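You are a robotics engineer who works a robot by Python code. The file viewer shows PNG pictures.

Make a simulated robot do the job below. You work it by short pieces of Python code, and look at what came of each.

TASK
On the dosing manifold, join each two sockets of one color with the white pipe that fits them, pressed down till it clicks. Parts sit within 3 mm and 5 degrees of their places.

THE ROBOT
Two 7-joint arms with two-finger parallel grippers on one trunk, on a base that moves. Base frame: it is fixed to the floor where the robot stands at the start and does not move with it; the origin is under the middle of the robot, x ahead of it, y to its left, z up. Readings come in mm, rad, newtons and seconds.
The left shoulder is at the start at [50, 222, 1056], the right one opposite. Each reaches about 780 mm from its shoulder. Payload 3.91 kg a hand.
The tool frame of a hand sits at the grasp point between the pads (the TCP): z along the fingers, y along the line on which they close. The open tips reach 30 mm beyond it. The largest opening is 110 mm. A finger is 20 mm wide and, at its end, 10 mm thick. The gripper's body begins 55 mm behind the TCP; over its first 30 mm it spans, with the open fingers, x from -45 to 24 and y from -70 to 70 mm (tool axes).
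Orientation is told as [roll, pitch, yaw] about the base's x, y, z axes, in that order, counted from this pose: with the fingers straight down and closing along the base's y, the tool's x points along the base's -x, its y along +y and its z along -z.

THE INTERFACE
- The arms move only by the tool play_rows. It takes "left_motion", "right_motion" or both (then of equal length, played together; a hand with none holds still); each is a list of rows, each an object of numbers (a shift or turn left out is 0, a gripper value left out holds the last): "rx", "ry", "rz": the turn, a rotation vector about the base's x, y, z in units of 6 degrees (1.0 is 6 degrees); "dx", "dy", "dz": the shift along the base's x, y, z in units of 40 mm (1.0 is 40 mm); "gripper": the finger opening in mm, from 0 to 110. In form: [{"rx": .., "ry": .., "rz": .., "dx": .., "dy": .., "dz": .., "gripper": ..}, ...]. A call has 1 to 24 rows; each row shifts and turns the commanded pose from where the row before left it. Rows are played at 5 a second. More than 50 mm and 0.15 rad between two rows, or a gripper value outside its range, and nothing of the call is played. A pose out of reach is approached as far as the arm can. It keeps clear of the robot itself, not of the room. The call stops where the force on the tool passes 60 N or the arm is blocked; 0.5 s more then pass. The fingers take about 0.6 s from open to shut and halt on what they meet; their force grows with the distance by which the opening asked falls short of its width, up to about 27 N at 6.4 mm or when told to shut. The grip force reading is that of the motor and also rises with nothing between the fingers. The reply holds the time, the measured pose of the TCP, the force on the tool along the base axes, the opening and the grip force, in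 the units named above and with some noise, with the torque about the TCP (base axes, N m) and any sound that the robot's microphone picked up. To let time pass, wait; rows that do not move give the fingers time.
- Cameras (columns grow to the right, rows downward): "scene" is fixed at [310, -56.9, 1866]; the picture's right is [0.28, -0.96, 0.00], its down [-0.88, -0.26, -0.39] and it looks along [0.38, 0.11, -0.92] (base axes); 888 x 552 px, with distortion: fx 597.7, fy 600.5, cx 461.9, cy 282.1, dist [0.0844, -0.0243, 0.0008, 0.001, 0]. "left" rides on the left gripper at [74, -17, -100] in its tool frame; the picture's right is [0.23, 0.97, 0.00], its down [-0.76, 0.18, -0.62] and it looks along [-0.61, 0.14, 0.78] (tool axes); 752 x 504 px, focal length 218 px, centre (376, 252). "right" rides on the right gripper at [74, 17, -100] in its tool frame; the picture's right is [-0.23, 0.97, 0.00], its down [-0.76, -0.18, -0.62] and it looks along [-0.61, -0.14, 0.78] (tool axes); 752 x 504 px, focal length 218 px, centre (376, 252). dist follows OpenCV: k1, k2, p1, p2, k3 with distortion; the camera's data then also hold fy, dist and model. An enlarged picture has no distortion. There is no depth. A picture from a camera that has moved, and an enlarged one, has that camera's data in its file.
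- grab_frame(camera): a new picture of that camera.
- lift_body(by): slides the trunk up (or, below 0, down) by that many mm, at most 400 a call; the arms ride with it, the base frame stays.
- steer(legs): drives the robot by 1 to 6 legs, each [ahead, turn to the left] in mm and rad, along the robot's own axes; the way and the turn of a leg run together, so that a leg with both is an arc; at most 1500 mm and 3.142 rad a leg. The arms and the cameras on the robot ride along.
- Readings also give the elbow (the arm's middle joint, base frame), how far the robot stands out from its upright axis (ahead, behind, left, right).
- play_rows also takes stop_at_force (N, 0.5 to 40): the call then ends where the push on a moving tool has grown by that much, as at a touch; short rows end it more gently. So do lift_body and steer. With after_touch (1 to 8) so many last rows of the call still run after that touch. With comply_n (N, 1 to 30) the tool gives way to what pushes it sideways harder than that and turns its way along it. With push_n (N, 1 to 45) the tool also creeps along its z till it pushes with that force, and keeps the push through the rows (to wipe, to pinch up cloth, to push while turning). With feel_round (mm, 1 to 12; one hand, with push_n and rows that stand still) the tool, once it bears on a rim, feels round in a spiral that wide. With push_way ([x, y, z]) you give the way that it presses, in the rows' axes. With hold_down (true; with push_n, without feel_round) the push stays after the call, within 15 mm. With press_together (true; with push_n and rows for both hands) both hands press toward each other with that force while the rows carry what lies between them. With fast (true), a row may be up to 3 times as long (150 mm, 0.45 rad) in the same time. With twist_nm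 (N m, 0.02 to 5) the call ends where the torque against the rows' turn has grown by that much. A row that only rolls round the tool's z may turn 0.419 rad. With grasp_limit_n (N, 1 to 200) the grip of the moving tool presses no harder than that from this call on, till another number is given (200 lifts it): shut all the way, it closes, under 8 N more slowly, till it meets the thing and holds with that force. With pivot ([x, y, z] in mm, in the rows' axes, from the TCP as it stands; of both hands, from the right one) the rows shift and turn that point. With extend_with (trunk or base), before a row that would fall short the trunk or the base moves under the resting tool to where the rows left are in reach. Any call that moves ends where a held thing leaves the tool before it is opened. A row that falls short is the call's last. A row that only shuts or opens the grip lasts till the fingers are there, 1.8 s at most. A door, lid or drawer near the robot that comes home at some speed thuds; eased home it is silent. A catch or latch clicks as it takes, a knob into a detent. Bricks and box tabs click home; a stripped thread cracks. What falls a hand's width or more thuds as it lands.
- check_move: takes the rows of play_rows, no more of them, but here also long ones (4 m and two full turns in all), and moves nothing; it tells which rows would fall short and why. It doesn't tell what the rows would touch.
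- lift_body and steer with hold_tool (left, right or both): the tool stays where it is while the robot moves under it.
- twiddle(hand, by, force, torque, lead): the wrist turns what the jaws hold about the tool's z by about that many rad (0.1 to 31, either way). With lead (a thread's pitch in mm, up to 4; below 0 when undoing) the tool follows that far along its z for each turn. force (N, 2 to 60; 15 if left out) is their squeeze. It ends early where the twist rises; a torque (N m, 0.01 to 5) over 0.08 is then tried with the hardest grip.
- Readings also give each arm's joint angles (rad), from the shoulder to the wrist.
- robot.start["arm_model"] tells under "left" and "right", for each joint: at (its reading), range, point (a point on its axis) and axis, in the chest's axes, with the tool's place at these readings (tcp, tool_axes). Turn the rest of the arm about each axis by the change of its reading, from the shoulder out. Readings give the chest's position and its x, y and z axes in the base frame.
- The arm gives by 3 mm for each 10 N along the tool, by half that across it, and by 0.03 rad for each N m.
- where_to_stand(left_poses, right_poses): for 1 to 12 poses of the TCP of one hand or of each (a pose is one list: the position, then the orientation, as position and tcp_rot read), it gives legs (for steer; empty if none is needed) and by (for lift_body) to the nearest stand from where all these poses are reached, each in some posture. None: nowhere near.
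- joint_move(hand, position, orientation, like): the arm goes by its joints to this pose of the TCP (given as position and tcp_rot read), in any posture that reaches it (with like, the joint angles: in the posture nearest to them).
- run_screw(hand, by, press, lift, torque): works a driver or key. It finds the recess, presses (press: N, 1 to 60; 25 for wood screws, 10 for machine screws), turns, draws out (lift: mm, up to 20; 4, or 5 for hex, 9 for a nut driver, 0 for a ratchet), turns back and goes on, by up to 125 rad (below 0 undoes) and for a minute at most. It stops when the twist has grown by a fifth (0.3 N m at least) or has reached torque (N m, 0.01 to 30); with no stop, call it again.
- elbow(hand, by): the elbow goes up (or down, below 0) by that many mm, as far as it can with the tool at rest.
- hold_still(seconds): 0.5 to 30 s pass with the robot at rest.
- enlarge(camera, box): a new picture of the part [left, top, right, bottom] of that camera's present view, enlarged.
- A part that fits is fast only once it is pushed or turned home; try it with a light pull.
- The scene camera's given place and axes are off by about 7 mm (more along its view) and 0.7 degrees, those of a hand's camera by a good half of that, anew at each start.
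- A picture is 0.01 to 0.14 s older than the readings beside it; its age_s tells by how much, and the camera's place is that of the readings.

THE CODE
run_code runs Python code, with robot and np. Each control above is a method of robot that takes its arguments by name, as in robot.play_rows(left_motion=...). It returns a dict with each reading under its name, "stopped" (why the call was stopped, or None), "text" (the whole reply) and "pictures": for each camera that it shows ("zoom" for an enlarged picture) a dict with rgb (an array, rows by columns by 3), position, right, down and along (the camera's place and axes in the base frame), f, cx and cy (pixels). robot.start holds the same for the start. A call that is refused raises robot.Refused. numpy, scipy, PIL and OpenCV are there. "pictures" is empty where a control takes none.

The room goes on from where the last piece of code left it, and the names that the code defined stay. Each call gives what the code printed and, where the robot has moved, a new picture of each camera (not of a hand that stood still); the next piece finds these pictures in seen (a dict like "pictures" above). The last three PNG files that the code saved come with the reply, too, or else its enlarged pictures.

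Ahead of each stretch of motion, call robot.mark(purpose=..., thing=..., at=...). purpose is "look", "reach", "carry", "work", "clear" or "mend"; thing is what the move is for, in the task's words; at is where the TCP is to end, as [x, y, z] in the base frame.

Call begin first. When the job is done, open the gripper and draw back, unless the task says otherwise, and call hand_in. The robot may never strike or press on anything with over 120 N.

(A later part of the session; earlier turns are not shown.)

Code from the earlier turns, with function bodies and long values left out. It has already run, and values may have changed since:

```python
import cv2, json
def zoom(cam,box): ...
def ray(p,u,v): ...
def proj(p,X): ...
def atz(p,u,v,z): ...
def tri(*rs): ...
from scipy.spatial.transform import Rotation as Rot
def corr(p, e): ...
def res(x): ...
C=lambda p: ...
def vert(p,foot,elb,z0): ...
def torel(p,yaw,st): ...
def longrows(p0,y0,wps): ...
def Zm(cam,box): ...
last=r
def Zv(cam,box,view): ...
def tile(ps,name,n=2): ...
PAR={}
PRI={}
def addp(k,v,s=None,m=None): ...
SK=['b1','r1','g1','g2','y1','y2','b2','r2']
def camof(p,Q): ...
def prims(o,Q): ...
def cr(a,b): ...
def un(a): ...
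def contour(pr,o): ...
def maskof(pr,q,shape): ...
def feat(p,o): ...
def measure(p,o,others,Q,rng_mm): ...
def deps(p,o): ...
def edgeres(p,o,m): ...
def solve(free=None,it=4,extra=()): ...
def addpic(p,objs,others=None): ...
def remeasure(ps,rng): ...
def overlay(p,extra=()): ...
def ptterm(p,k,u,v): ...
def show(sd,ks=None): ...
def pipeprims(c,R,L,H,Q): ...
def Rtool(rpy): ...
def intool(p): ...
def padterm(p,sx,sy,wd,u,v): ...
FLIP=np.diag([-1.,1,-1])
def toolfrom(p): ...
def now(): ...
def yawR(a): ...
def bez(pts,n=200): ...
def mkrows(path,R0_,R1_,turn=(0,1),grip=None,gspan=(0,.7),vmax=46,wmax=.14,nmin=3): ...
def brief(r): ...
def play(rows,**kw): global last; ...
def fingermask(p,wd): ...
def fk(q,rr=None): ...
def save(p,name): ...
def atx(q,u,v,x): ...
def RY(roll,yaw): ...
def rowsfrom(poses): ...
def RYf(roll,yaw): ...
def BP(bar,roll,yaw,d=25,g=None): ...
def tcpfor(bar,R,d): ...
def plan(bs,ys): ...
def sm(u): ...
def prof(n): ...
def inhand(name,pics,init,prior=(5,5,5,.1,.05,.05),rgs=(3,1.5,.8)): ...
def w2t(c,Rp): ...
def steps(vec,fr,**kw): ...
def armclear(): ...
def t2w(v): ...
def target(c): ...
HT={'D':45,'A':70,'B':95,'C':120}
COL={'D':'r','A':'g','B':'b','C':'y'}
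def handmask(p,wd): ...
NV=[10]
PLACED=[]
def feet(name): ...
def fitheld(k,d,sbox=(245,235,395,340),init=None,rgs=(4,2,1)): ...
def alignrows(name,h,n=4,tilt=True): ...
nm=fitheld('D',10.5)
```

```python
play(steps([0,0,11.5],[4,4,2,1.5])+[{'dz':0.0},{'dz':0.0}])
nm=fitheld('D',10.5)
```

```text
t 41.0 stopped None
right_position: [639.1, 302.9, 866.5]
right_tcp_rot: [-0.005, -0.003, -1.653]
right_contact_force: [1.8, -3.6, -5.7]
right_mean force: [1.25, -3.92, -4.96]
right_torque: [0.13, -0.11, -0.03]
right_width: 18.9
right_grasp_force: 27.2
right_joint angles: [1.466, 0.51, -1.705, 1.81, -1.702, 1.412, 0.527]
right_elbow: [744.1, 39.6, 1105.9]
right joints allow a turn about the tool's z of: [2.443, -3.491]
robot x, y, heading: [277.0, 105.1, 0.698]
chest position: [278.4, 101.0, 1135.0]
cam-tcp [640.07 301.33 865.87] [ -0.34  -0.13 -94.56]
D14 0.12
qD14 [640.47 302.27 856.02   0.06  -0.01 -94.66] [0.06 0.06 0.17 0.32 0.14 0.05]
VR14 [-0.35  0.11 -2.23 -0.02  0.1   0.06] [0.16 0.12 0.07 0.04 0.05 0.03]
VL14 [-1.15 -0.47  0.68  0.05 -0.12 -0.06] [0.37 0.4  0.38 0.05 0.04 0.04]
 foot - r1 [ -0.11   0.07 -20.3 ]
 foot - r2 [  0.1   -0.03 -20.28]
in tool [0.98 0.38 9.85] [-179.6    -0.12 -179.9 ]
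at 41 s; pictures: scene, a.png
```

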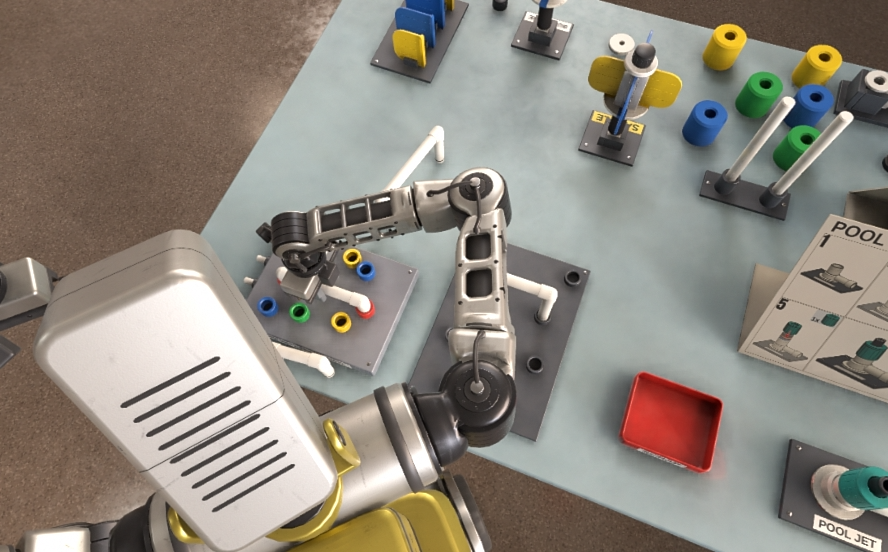

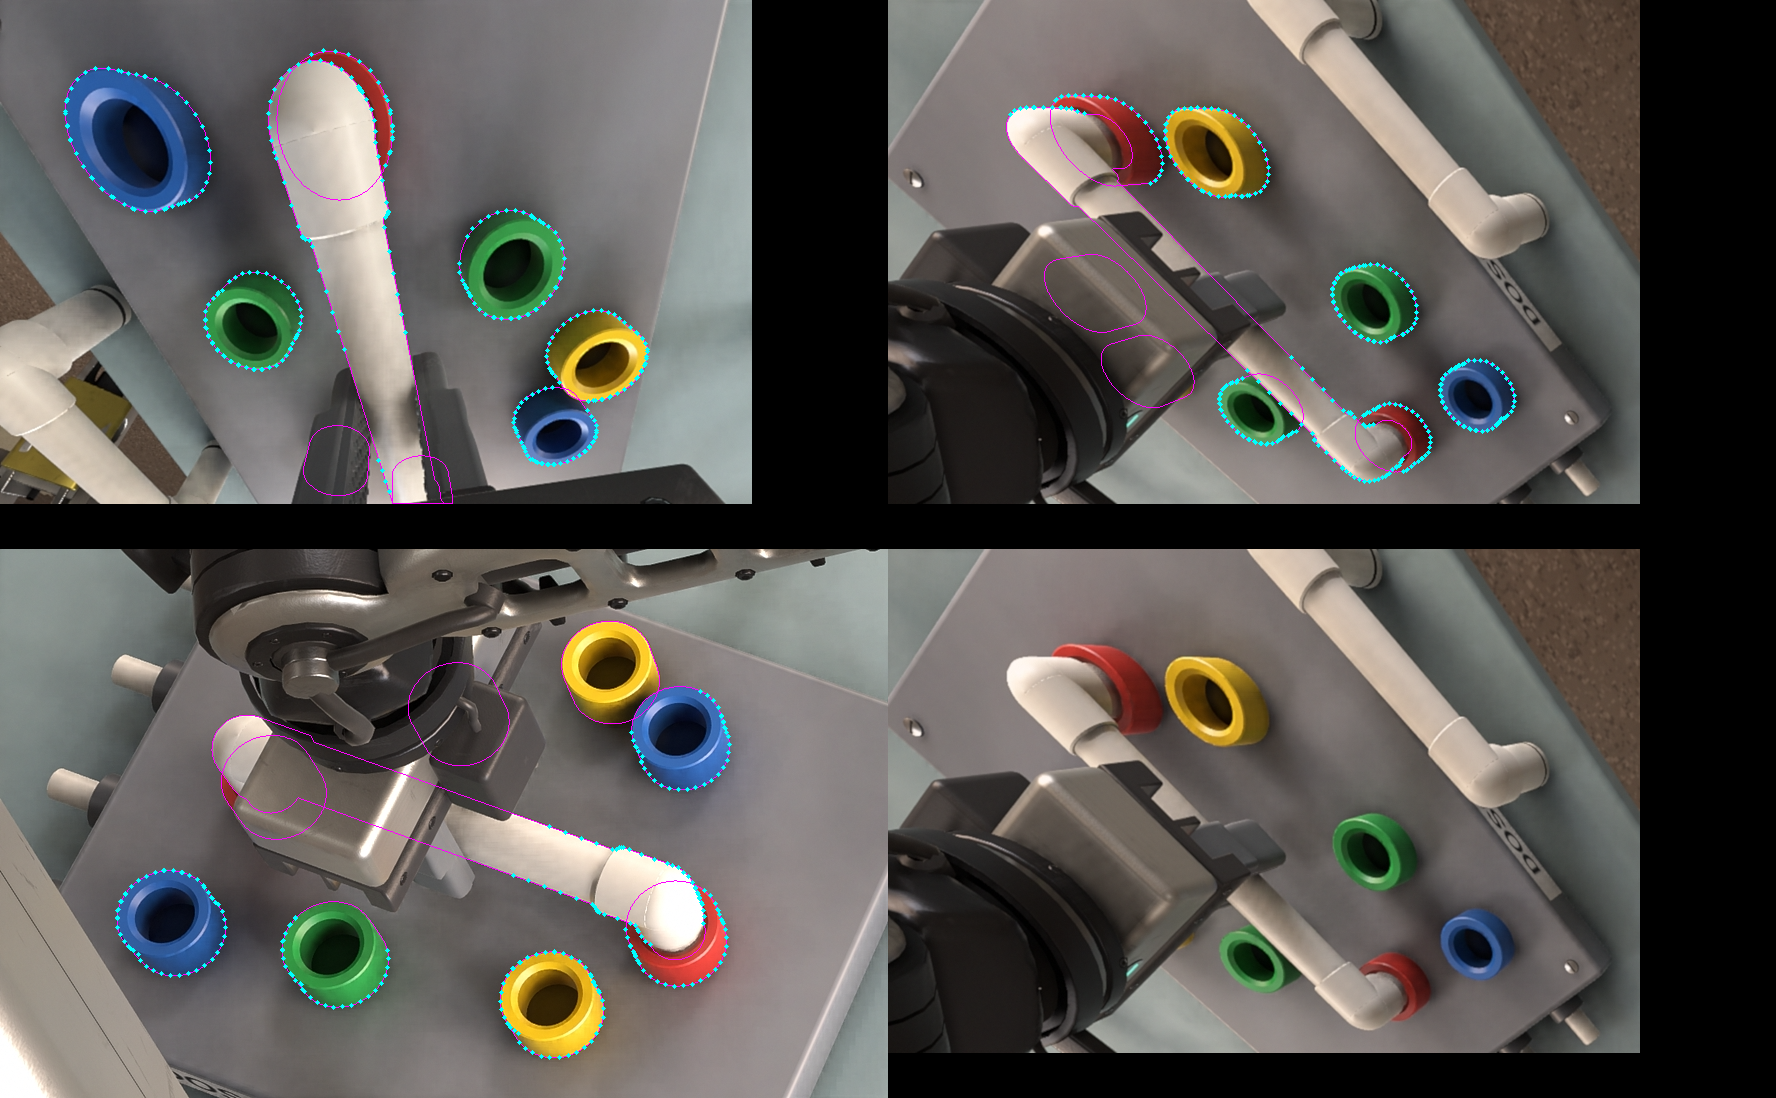

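```python
PLACED.append(nm)
p,R=now();p=p+[0,0,2];tg=np.array([510,304.5,915.])
rows,X,a=mkrows(bez([p,p+[0,0,105],tg+[0,0,55],tg]),R,yawR(-89.84),turn=(.2,.9),vmax=30)
rows=[dict(dz=-.04,gripper=50)]+rows;print(X.round())
ck=robot.check_move(right_motion=rows)['text'];print(ck)
if ck.startswith('every'):
    robot.mark(purpose='clear',thing='white pipe in the red sockets',at=[640.,302.,866.])
    play([dict(gripper=50)])
    robot.mark(purpose='reach',thing='white pipe for the green sockets',at=[510,304.5,871])
    play(rows[1:])
    Ra=Zv('right',[220,20,480,300],'Rx')
    c_,R_,ims=inhand('A1',[Ra],w2t([510,304.5,850.7],yawR(90.16)),prior=(5,5,5,.005,.005,.05),rgs=(5,3,1.5,.8));tile(ims,'a.png',1)
```

```text
[[640. 301. 868.]
 [640. 301. 878.]
 [636. 301. 899.]
 [623. 302. 923.]
 [603. 302. 941.]
 [577. 303. 951.]
 [550. 304. 952.]
 [524. 304. 942.]
 [512. 304. 925.]
 [510. 304. 915.]]
every row is in reach
t 42.1 stopped None
right_position: [639.0, 302.8, 866.7]
right_tcp_rot: [-0.005, -0.001, -1.653]
right_contact_force: [0.6, -0.1, 0.5]
right_mean force: [0.03, -0.3, -0.17]
right_torque: [0.0, 0.01, 0.01]
right_width: 50.0
right_grasp_force: 0.1
right_joint angles: [1.464, 0.511, -1.705, 1.81, -1.702, 1.412, 0.525]
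right_elbow: [746.1, 38.7, 1104.7]
right joints allow a turn about the tool's z of: [2.443, -3.491]
robot x, y, heading: [277.0, 105.1, 0.698]
chest position: [278.0, 101.1, 1135.2]
cam-tcp [639.95 301.33 866.01] [ -0.36  -0.07 -94.55]
t 44.3 stopped None
right_position: [509.2, 305.9, 916.0]
right_tcp_rot: [-0.001, 0.001, -1.571]
right_contact_force: [-0.4, 0.5, -1.1]
right_torque: [-0.04, -0.02, -0.01]
right_width: 50.0
right_grasp_force: 0.1
right_joint angles: [1.539, 0.264, -1.644, 2.016, -1.632, 1.51, 0.885]
right_elbow: [720.6, 109.3, 1128.2]
right joints allow a turn about the tool's z of: [2.094, -3.84]
robot x, y, heading: [277.0, 105.1, 0.698]
chest position: [278.0, 101.1, 1135.2]
cam-tcp [509.9  304.19 916.39] [ -0.     0.01 -89.92]
in tool [-0.47  0.09 66.41] [180.14   0.06  -0.08] sd [0.2  0.09 0.48] [0.2  0.21 0.11] 0.09
at 44 s; pictures: scene, right, a.png
```

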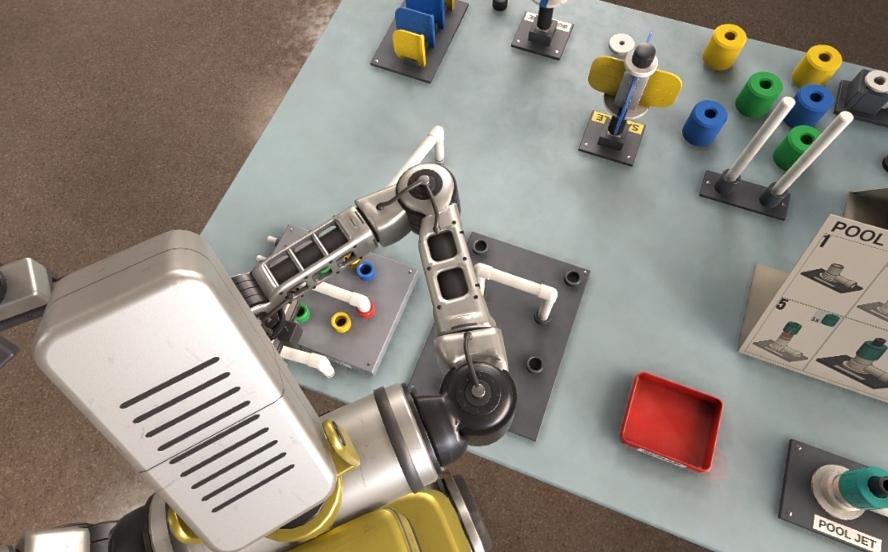

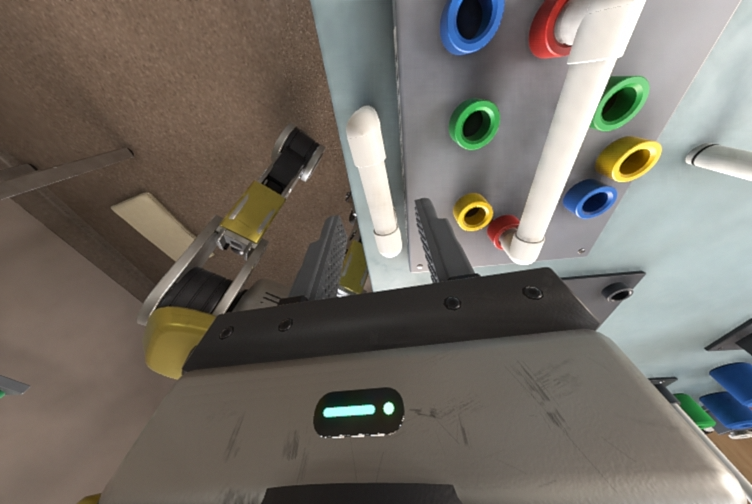

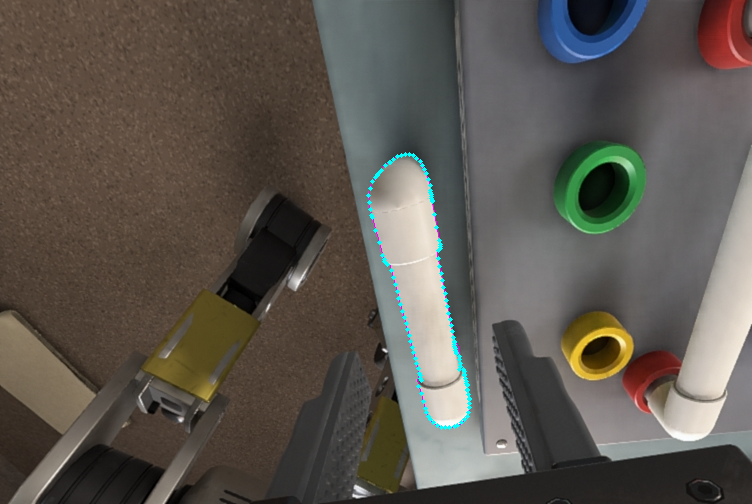

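```python
def grasp(k,c_,d):
    play(steps(t2w([c_[0],c_[1],c_[2]-d]),[1,2,2.3,1.5,.7],gripper=38))
    Ra=Zv('right',[200,0,480,300],'Rx')
    c2,R2_,ims=inhand(k+'2',[Ra],np.r_[0,0,d,np.pi,0,0],prior=(5,5,5,.005,.005,.05))
    if abs(c2[1])>3: tile(ims,'a.png',1);print('off');return None
    fix=t2w([0,c2[1],0]) if abs(c2[1])>.6 else np.zeros(3)
    play(steps(fix,[1],gripper=26)+[dict(gripper=0)])
    Ra=Zv('right',[200,0,480,300],'Rx')
    c3,R3_,ims2=inhand(k+'3',[Ra],np.r_[0,0,d,np.pi,0,0],prior=(5,5,5,.03,.01,.02));tile(ims+ims2,'a.png');return c3
cA=grasp('A',c_,21)
```

```text
t 45.7 stopped None
right_position: [510.3, 305.9, 869.6]
right_tcp_rot: [-0.001, 0.001, -1.571]
right_contact_force: [0.5, -0.4, -0.5]
right_torque: [-0.02, 0.0, 0.0]
right_width: 38.0
right_grasp_force: 0.1
right_joint angles: [1.459, 0.255, -1.728, 1.984, -1.745, 1.443, 0.878]
right_elbow: [716.8, 110.6, 1099.3]
right joints allow a turn about the tool's z of: [2.269, -3.84]
robot x, y, heading: [277.0, 105.1, 0.698]
chest position: [278.0, 101.1, 1135.1]
cam-tcp [509.67 304.83 868.6 ] [ -0.14   0.03 -89.92]
in tool [-0.94 -0.02 21.25] [179.89   0.1   -0.21] sd [0.19 0.1  0.61] [0.18 0.2  0.11] 0.12
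t 46.7 stopped None
right_position: [510.3, 306.1, 869.7]
right_tcp_rot: [-0.001, 0.001, -1.571]
right_contact_force: [0.7, 0.2, 0.2]
right_mean force: [0.03, 0.16, 0.19]
right_torque: [0.03, 0.02, -0.02]
right_width: 19.0
right_grasp_force: 27.0
right_joint angles: [1.459, 0.255, -1.728, 1.983, -1.745, 1.445, 0.878]
right_elbow: [716.8, 110.6, 1099.3]
right joints allow a turn about the tool's z of: [2.269, -3.84]
robot x, y, heading: [277.0, 105.1, 0.698]
chest position: [278.0, 101.1, 1135.1]
cam-tcp [509.68 305.04 868.69] [ -0.13   0.04 -89.92]
in tool [-1.18  0.07 21.11] [180.07   0.2   -0.06] sd [0.18 0.14 0.63] [0.21 0.23 0.16] 0.12
at 47 s; pictures: scene, right, a.png
```

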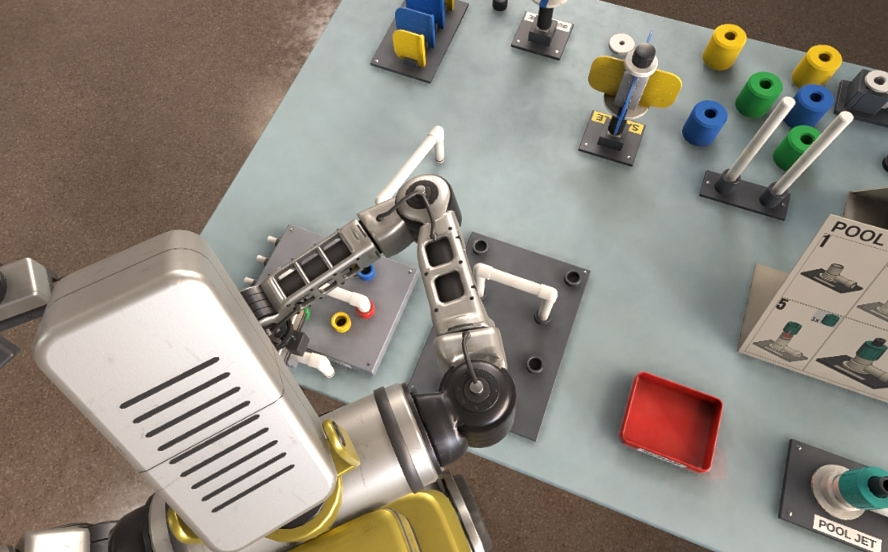

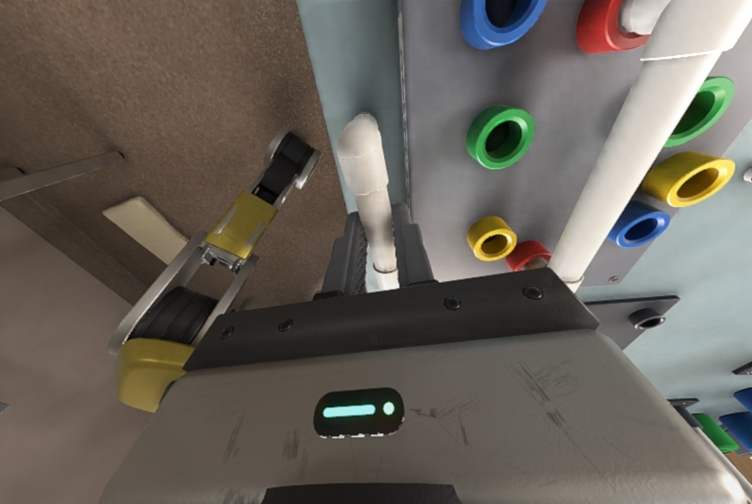

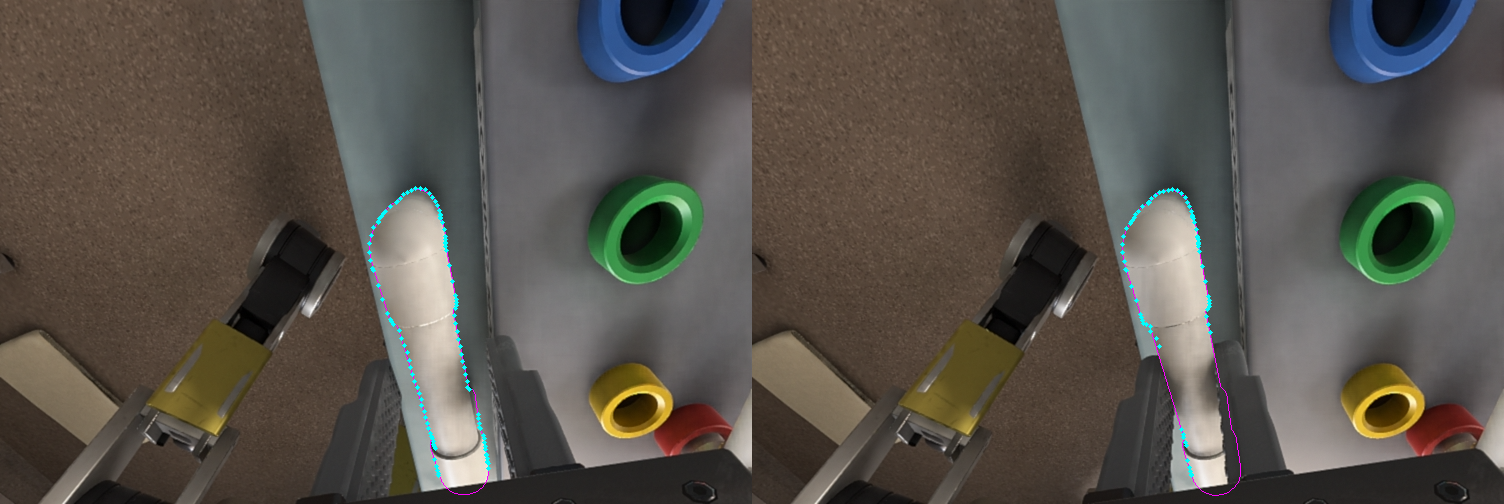

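```python
def skel(c,R,k):
    L=PAR['d'+k][0];t=np.linspace(0,1,25)[:,None]
    loc=np.r_[(t-.5)*[L,0,0],[-L/2,0,0]+t*[0,0,-(HT[k]-4)],[L/2,0,0]+t*[0,0,-(HT[k]-4)]]
    return R.apply(loc)+c
def obstacles(stand):
    O=[skel(PAR['q'+n][:3],Rot.from_euler('xyz',PAR['q'+n][3:]),n[0]) for n in PLACED]
    for k in stand:
        x,y,a=PAR['p'+k];O.append(skel([x,y,908.5 if k=='C' else 780.7+HT[k]],Rot.from_euler('z',a),k))
    return np.concatenate(O)
def clearance(X,a,R0_,R1_,k,d,stand):
    O=obstacles(stand);rv=(R1_*R0_.inv()).as_rotvec();out=[]
    for i in np.arange(0,len(X)-.99,.5):
        x=np.array([np.interp(i,np.arange(len(X)),X[:,j]) for j in range(3)]);R=Rot.from_rotvec(rv*np.interp(i,np.arange(len(X)),a))*R0_
        S=skel(x-[0,0,d],R,k) if k else R.apply(np.array([(0,s*31,z) for s in(-1,1) for z in range(-24,55,8)]+[(xx,yy,64) for xx in(-20,0,20,40) for yy in range(-55,56,11)],float))+x
        c1=np.linalg.norm(S[:,None]-O[None],axis=2).min()-22
        c2=min(np.hypot(np.clip(np.linalg.norm(S[:,:2]-PAR[s],axis=1)-26.5,0,None),np.clip(S[:,2]-4-831.3,0,None)).min() for s in SK)
        out.append((int(c1),int(c2)))
    print(out)
m,ya=target('g');p,R=now();R1_=yawR(ya);tg=np.r_[m,831.3+70+21+14]-R1_.apply(FLIP@[cA[0],0,0])
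rows,X,a=mkrows(bez([p,p+[0,0,160],tg+[-40,-10,75],tg+[0,0,85],tg]),R,R1_,turn=(.17,.82),vmax=30,wmax=.145)
print(len(rows),np.c_[X,a*85].round());clearance(X,a,R,R1_,'A',21,'BC')
print(robot.check_move(right_motion=rows)['text'])
```

```text
18 [[ 510.  305.  869.    0.]
 [ 510.  305.  875.    0.]
 [ 510.  305.  888.    0.]
 [ 512.  305.  905.    0.]
 [ 514.  306.  922.    3.]
 [ 519.  307.  938.   11.]
 [ 524.  308.  954.   19.]
 [ 532.  309.  969.   27.]
 [ 543.  311.  982.   35.]
 [ 555.  314.  993.   43.]
 [ 570.  317. 1001.   51.]
 [ 586.  320. 1005.   59.]
 [ 603.  324. 1004.   67.]
 [ 618.  327.  999.   75.]
 [ 630.  329.  987.   83.]
 [ 638.  331.  972.   85.]
 [ 641.  332.  956.   85.]
 [ 642.  332.  943.   85.]
 [ 642.  332.  936.   85.]]
[(104, 58), (104, 59), (104, 59), (104, 58), (103, 58), (103, 58), (102, 57), (99, 55), (97, 53), (91, 48), (86, 44), (80, 42), (74, 43), (68, 45), (63, 49), (58, 53), (54, 59), (50, 65), (47, 70), (44, 74), (42, 78), (40, 81), (40, 85), (39, 84), (39, 82), (38, 79), (39, 76), (37, 70), (36, 65), (33, 57), (31, 50), (28, 41), (27, 33), (26, 26), (26, 20), (26, 17), (26, 14)]
every row is in reach
at 47 s; pictures: scene
```

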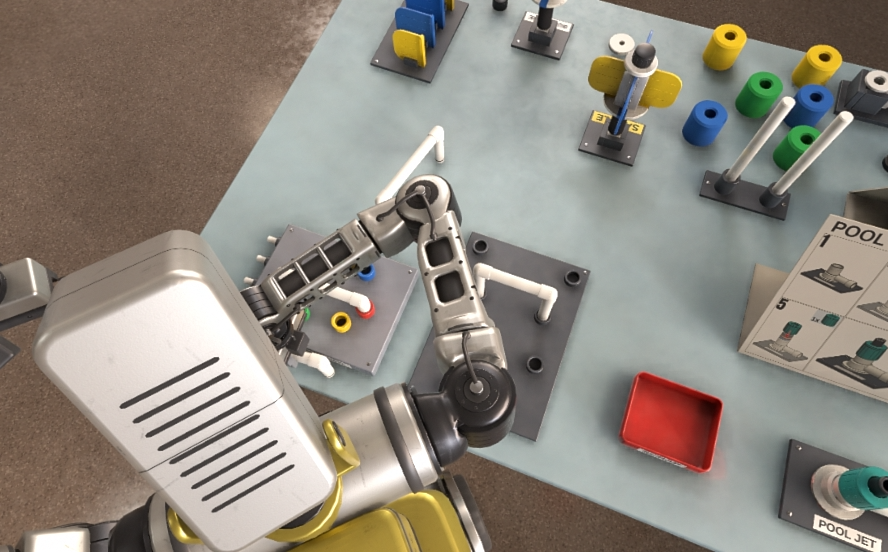

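```python
robot.mark(purpose='carry',thing='white pipe for the green sockets',at=[float(tg[0]),float(tg[1]),902.])
play(rows);nm=fitheld('A',20)
```

```text
t 50.6 stopped None
right_position: [642.0, 335.7, 937.4]
right_tcp_rot: [-0.001, -0.001, -0.078]
right_contact_force: [-0.7, -0.2, -0.1]
right_torque: [0.0, -0.01, -0.01]
right_width: 19.0
right_grasp_force: 27.1
right_joint angles: [1.534, 0.426, -1.55, 1.712, -1.604, 1.583, -1.075]
right_elbow: [737.2, 64.4, 1125.5]
right joints allow a turn about the tool's z of: [4.014, -1.92]
robot x, y, heading: [277.0, 105.1, 0.698]
chest position: [278.1, 101.1, 1134.8]
cam-tcp [642.31 334.87 938.01] [-0.06  0.   -4.48]
A15 0.17
qA15 [643.24 335.   919.03  -0.41   0.2   -4.48] [0.12 0.11 0.23 0.12 0.16 0.12]
VR15 [ 0.12  0.54 -1.    0.04 -0.01 -0.06] [0.21 0.25 0.15 0.06 0.05 0.04]
VL15 [-1.43 -0.03  0.61  0.08 -0.09 -0.02] [0.32 0.36 0.37 0.04 0.04 0.03]
 foot - g1 [-0.03  2.24 17.89]
 foot - g2 [-0.05  2.67 17.55]
in tool [-0.92  0.22 18.98] [ 179.65   -0.19 -180.  ]
at 51 s; pictures: scene, right, a.png
```

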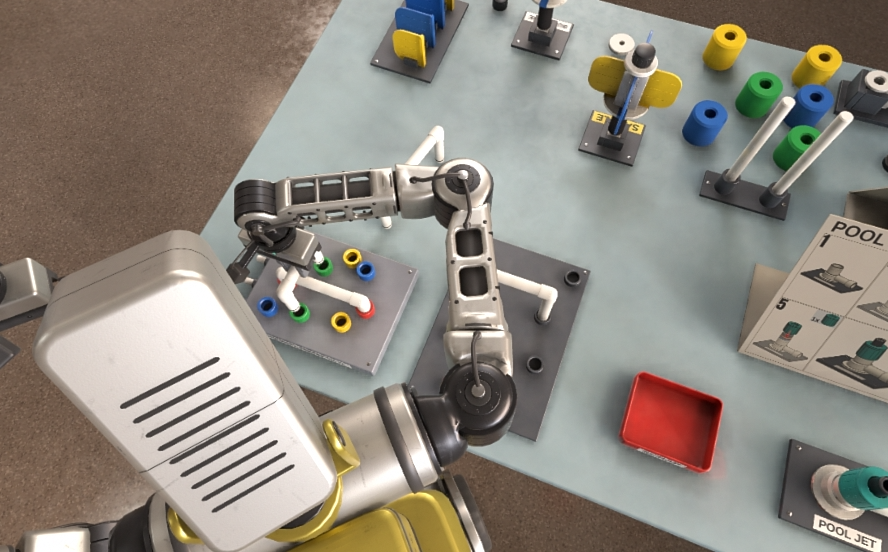

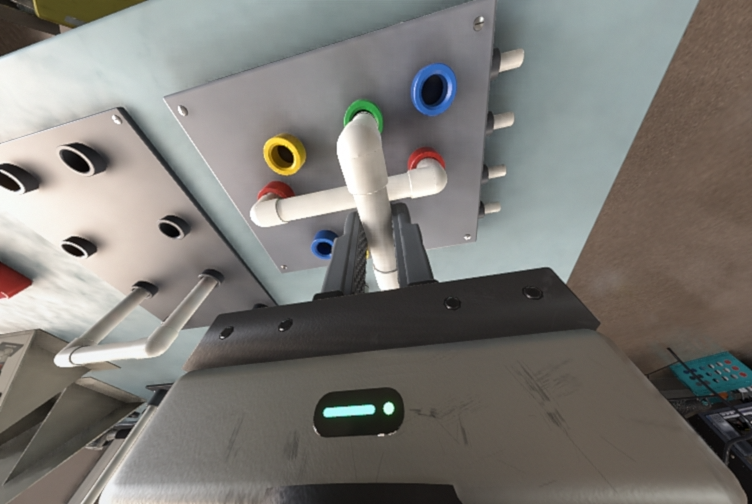

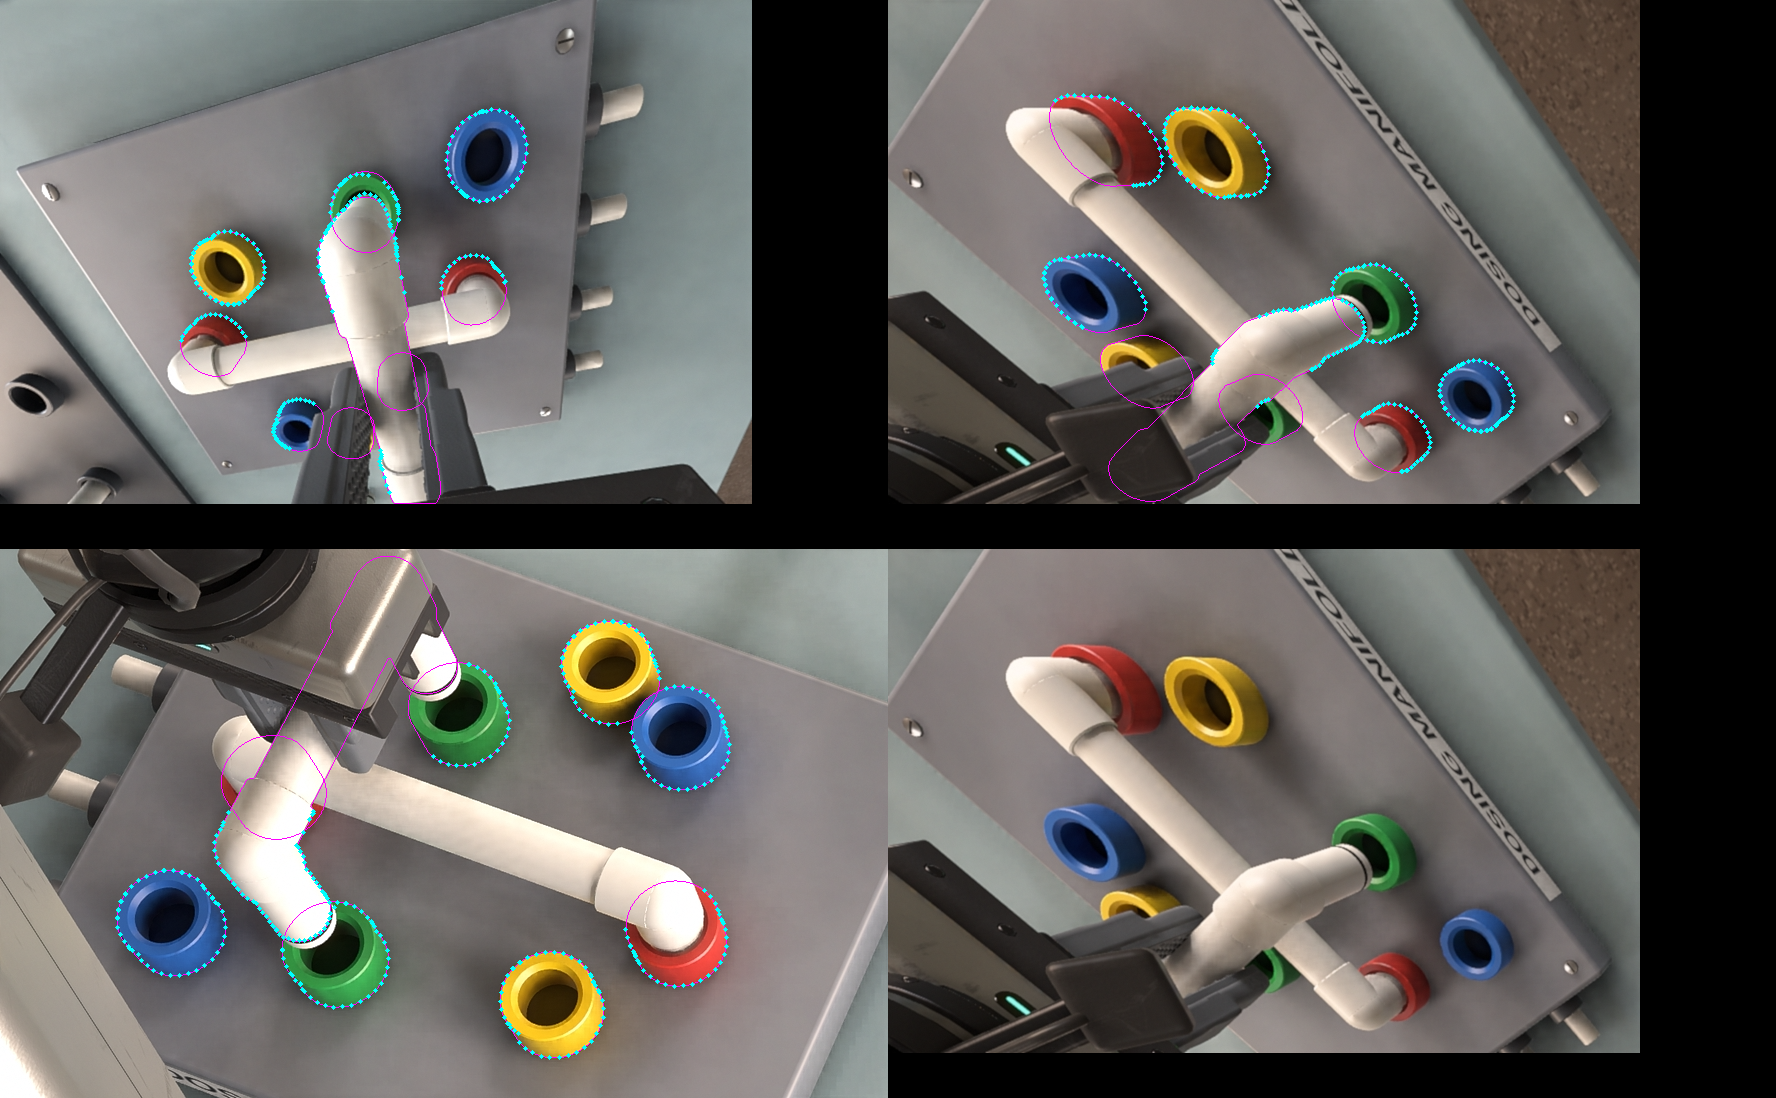

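```python
def insert(k,d,nm,thing):
    play(alignrows(nm,3.5));nm=fitheld(k,d);e=np.array(feet(nm))
    if np.linalg.norm(e[:,:2],axis=1).max()>2.3: print('NOT lined up');return nm,False
    e=e.mean(0);p,R=now()
    robot.mark(purpose='work',thing=thing,at=[float(x) for x in p-e-[0,0,20.2]])
    play(steps([-e[0],-e[1],-2],[1])+steps([0,0,-(e[2]-2+20.2+8.5)],[4,4,4,3,3,2,2,2,2,2,2]),stop_at_force=28)
    heard='heard' in last['text'];return fitheld(k,d),heard
nm,ok=insert('A',19,nm,'white pipe in the green sockets');print(ok)
```

```text
shift [ -0.32  -3.07 -14.22] turn [ 0.4  -0.23 -0.25]
t 51.7 stopped None
right_position: [640.6, 331.0, 923.6]
right_tcp_rot: [0.013, -0.004, -0.08]
right_contact_force: [0.4, -0.4, -0.5]
right_torque: [-0.01, -0.01, 0.0]
right_width: 19.0
right_grasp_force: 26.3
right_joint angles: [1.51, 0.443, -1.566, 1.738, -1.639, 1.552, -1.066]
right_elbow: [740.9, 58.8, 1119.5]
right joints allow a turn about the tool's z of: [4.014, -1.92]
robot x, y, heading: [277.0, 105.1, 0.698]
chest position: [278.0, 101.2, 1134.8]
cam-tcp [642.22 331.22 924.6 ] [ 0.64 -0.3  -4.51]
A16 0.16
qA16 [643.46 331.18 904.57   0.36  -0.19  -4.54] [0.11 0.12 0.22 0.11 0.16 0.12]
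VR16 [-0.24  0.44 -0.46  0.02  0.02  0.  ] [0.21 0.24 0.14 0.06 0.05 0.04]
VL16 [-1.38 -0.38  0.67  0.05 -0.1  -0.04] [0.32 0.37 0.37 0.05 0.04 0.03]
 foot - g1 [ 0.75 -0.62  3.09]
 foot - g2 [ 0.73 -0.3   3.43]
in tool [-1.14 -0.16 20.04] [ 179.71   -0.1  -179.96]
 foot - g1 [ 0.75 -0.62  3.09]
 foot - g2 [ 0.73 -0.3   3.43]
t 54.3 stopped None
right_position: [641.1, 331.8, 900.5]
right_tcp_rot: [0.013, -0.004, -0.08]
right_contact_force: [2.5, 1.1, 16.3]
right_torque: [-0.06, 0.06, 0.03]
right_width: 19.0
right_grasp_force: 27.4
right_joint angles: [1.468, 0.436, -1.592, 1.723, -1.682, 1.513, -1.07]
right_elbow: [738.5, 62.1, 1106.1]
right joints allow a turn about the tool's z of: [4.014, -1.92]
robot x, y, heading: [277.0, 105.1, 0.698]
chest position: [277.5, 101.2, 1135.7]
heard: snap
cam-tcp [641.49 331.85 899.99] [ 0.69 -0.38 -4.47]
A17 0.15
qA17 [642.78 331.97 881.02   0.07  -0.23  -4.64] [0.1  0.09 0.25 0.19 0.24 0.11]
VR17 [ 0.09  0.99 -1.14  0.03 -0.07  0.05] [0.19 0.21 0.12 0.06 0.05 0.04]
VL17 [-0.71 -0.27 -0.08  0.07 -0.12 -0.01] [0.37 0.38 0.38 0.05 0.04 0.03]
 foot - g1 [  0.09  -0.11 -20.49]
 foot - g2 [  0.05   0.05 -20.09]
in tool [-1.15 -0.01 18.98] [ 179.37   -0.15 -179.83]
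True
at 54 s; pictures: scene, right, a.png
```

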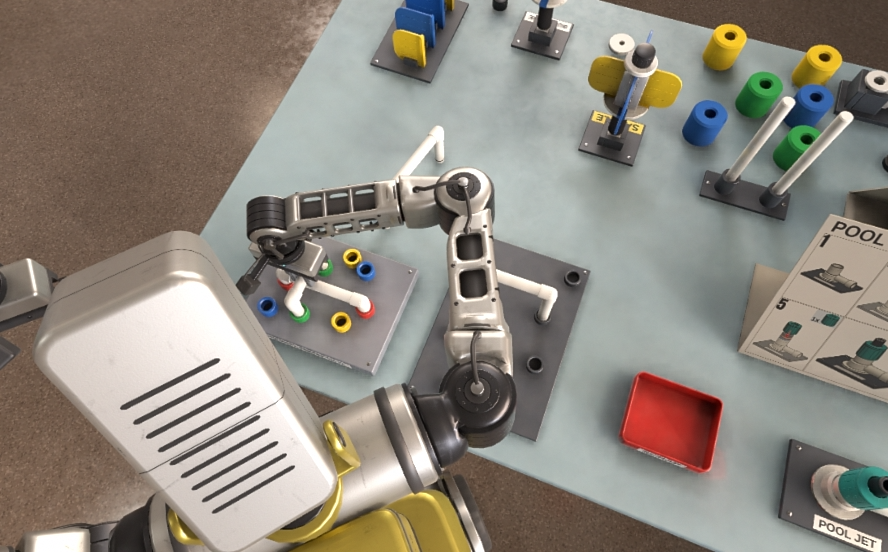

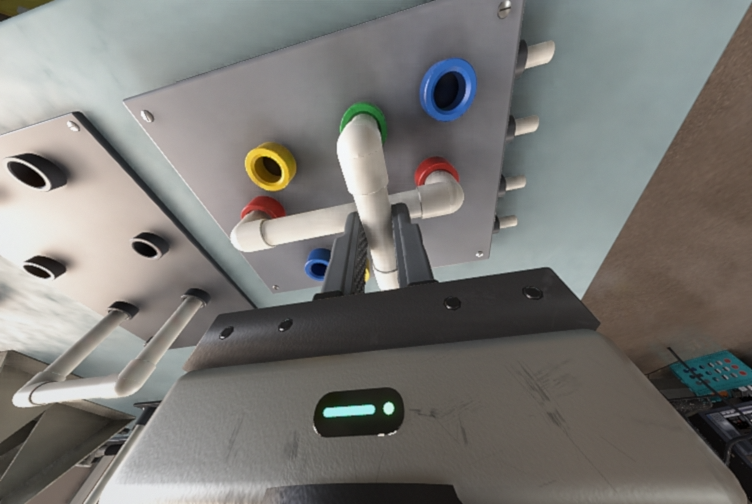

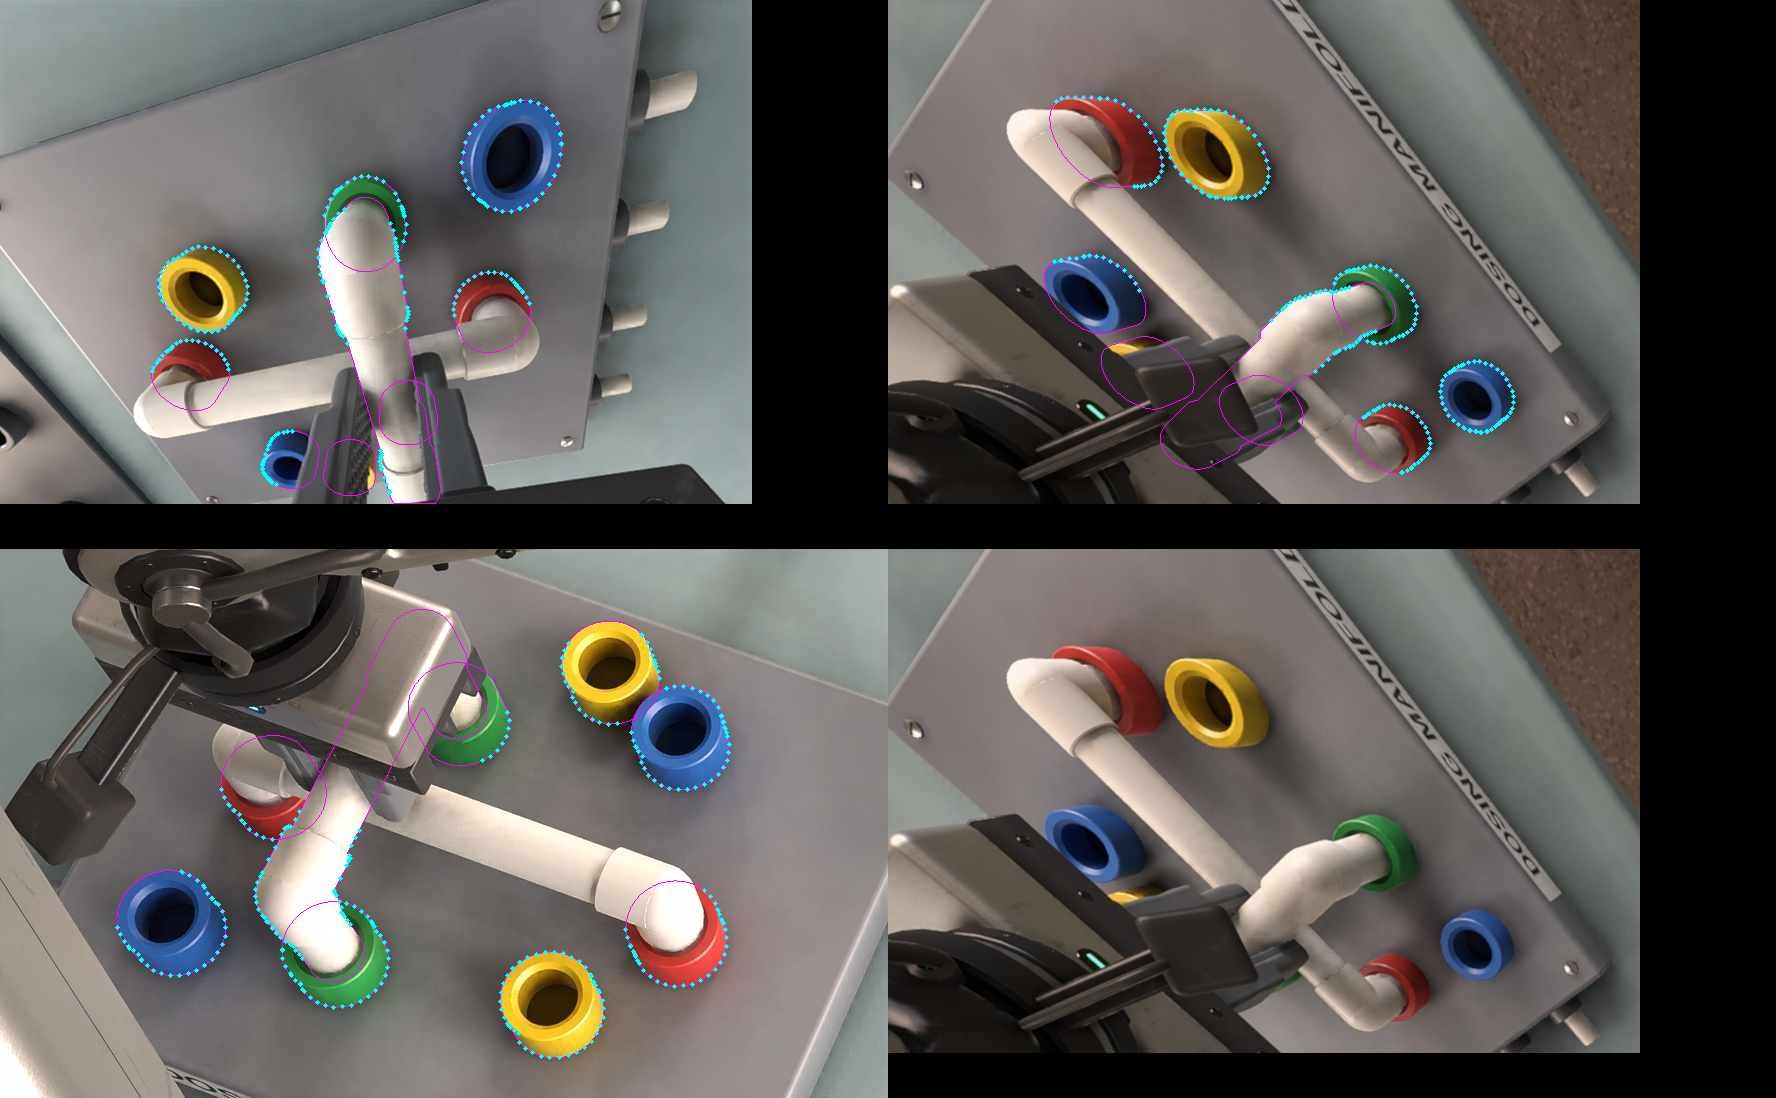

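```python
def pull(k,d):
    F=last['right_contact_force'][2]
    play(steps([0,0,.44*(F+5)],[4,4,2,1.5])+[{'dz':0.0},{'dz':0.0}])
    nm=fitheld(k,d);e=np.array(feet(nm));return nm,(e[:,2].max()<-19.3 and last['right_mean force'][2]<-2.5)
nm,ok=pull('A',19);print(ok)
if ok:
    PLACED.append(nm)
    p,R=now();p=p+[0,0,2];xB,yB,aB=PAR['pB'];tg=np.array([xB,yB,945.]);R1_=Rot.from_euler('z',aB)
    rows,X,a=mkrows(bez([p,p+[0,0,110],tg+[0,0,70],tg]),R,R1_,turn=(.15,.85),vmax=34,grip=50,gspan=(.2,1))
    print(X.round());clearance(X,a,R,R1_,None,0,'BC')
    ck=robot.check_move(right_motion=rows+[dict(dz=-1.25)])['text'];print(ck)
    if ck.startswith('every'):
        robot.mark(purpose='clear',thing='white pipe in the green sockets',at=[float(x) for x in p])
        play([dict(gripper=36)])
        robot.mark(purpose='reach',thing='white pipe for the blue sockets',at=[float(xB),float(yB),896.])
        play(rows)
        Ra=Zv('right',[220,20,480,300],'Rx')
        c_,R_,ims=inhand('B1',[Ra],w2t([xB,yB,875.7],R1_),prior=(5,5,5,.005,.005,.05),rgs=(5,3,1.5,.8));tile(ims,'a.png',1)
```

```text
t 55.6 stopped None
right_position: [641.2, 331.9, 900.5]
right_tcp_rot: [0.011, -0.004, -0.08]
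right_contact_force: [1.6, 4.6, -2.7]
right_mean force: [0.97, 4.33, -2.64]
right_torque: [0.13, 0.01, 0.0]
right_width: 19.0
right_grasp_force: 27.5
right_joint angles: [1.47, 0.438, -1.592, 1.726, -1.681, 1.515, -1.068]
right_elbow: [739.1, 57.3, 1110.0]
right joints allow a turn about the tool's z of: [4.014, -1.92]
robot x, y, heading: [277.0, 105.1, 0.698]
chest position: [277.0, 102.0, 1133.9]
cam-tcp [641.57 331.99 900.02] [ 0.65 -0.32 -4.46]
A18 0.15
qA18 [642.91 332.06 880.99  -0.03  -0.06  -4.63] [0.1  0.09 0.25 0.19 0.24 0.11]
VR18 [-0.02  1.04 -1.08  0.03 -0.05  0.06] [0.19 0.21 0.12 0.06 0.05 0.04]
VL18 [-0.34  0.23  0.64 -0.04 -0.07  0.04] [0.37 0.38 0.38 0.05 0.04 0.03]
 foot - g1 [  0.01  -0.12 -20.38]
 foot - g2 [ -0.03   0.04 -20.26]
in tool [-1.22 -0.04 19.04] [ 179.32   -0.25 -179.83]
 foot - g1 [  0.01  -0.12 -20.38]
 foot - g2 [ -0.03   0.04 -20.26]
True
[[642. 332. 902.]
 [643. 332. 914.]
 [652. 328. 936.]
 [674. 319. 958.]
 [700. 309. 972.]
 [728. 298. 982.]
 [757. 287. 988.]
 [786. 275. 991.]
 [816. 264. 992.]
 [846. 252. 990.]
 [875. 241. 984.]
 [902. 230. 973.]
 [919. 224. 957.]
 [922. 223. 945.]]
[(0, 43), (5, 49), (10, 55), (13, 66), (20, 77), (26, 88), (35, 98), (40, 105), (47, 112), (54, 117), (64, 122), (75, 125), (87, 128), (88, 132), (82, 137), (77, 143), (74, 150), (72, 156), (71, 164), (69, 172), (67, 181), (62, 188), (57, 196), (49, 199), (42, 202), (37, 201), (32, 200)]
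every row is in reach
t 56.6 stopped None
right_position: [641.3, 331.9, 900.4]
right_tcp_rot: [0.01, -0.002, -0.08]
right_contact_force: [0.3, 0.7, -0.2]
right_mean force: [0.19, 0.77, 0.05]
right_torque: [0.01, -0.03, -0.01]
right_width: 36.0
right_grasp_force: 0.1
right_joint angles: [1.47, 0.436, -1.592, 1.723, -1.681, 1.515, -1.07]
right_elbow: [738.3, 58.3, 1105.6]
right joints allow a turn about the tool's z of: [4.014, -1.92]
robot x, y, heading: [277.0, 105.1, 0.698]
chest position: [276.8, 101.6, 1134.0]
cam-tcp [641.62 331.96 899.91] [ 0.56 -0.29 -4.44]
t 59.6 stopped None
right_position: [920.5, 223.0, 943.1]
right_tcp_rot: [-0.002, 0.005, -0.314]
right_contact_force: [-0.2, 0.0, 0.7]
right_torque: [-0.02, -0.02, 0.01]
right_width: 49.8
right_grasp_force: 0.2
right_joint angles: [1.534, 0.689, -1.504, 1.019, -1.613, 1.597, -1.798]
right_elbow: [754.1, -13.8, 1130.7]
right joints allow a turn about the tool's z of: [4.712, -1.222]
robot x, y, heading: [277.0, 105.1, 0.698]
chest position: [276.8, 101.6, 1134.0]
cam-tcp [921.75 222.87 942.46] [ -0.11   0.22 -17.95]
in tool [-2.19 -0.04 68.16] [-180.43    0.21  180.08] sd [0.18 0.1  0.67] [0.23 0.23 0.06] 0.17
at 60 s; pictures: scene, right, a.png
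```

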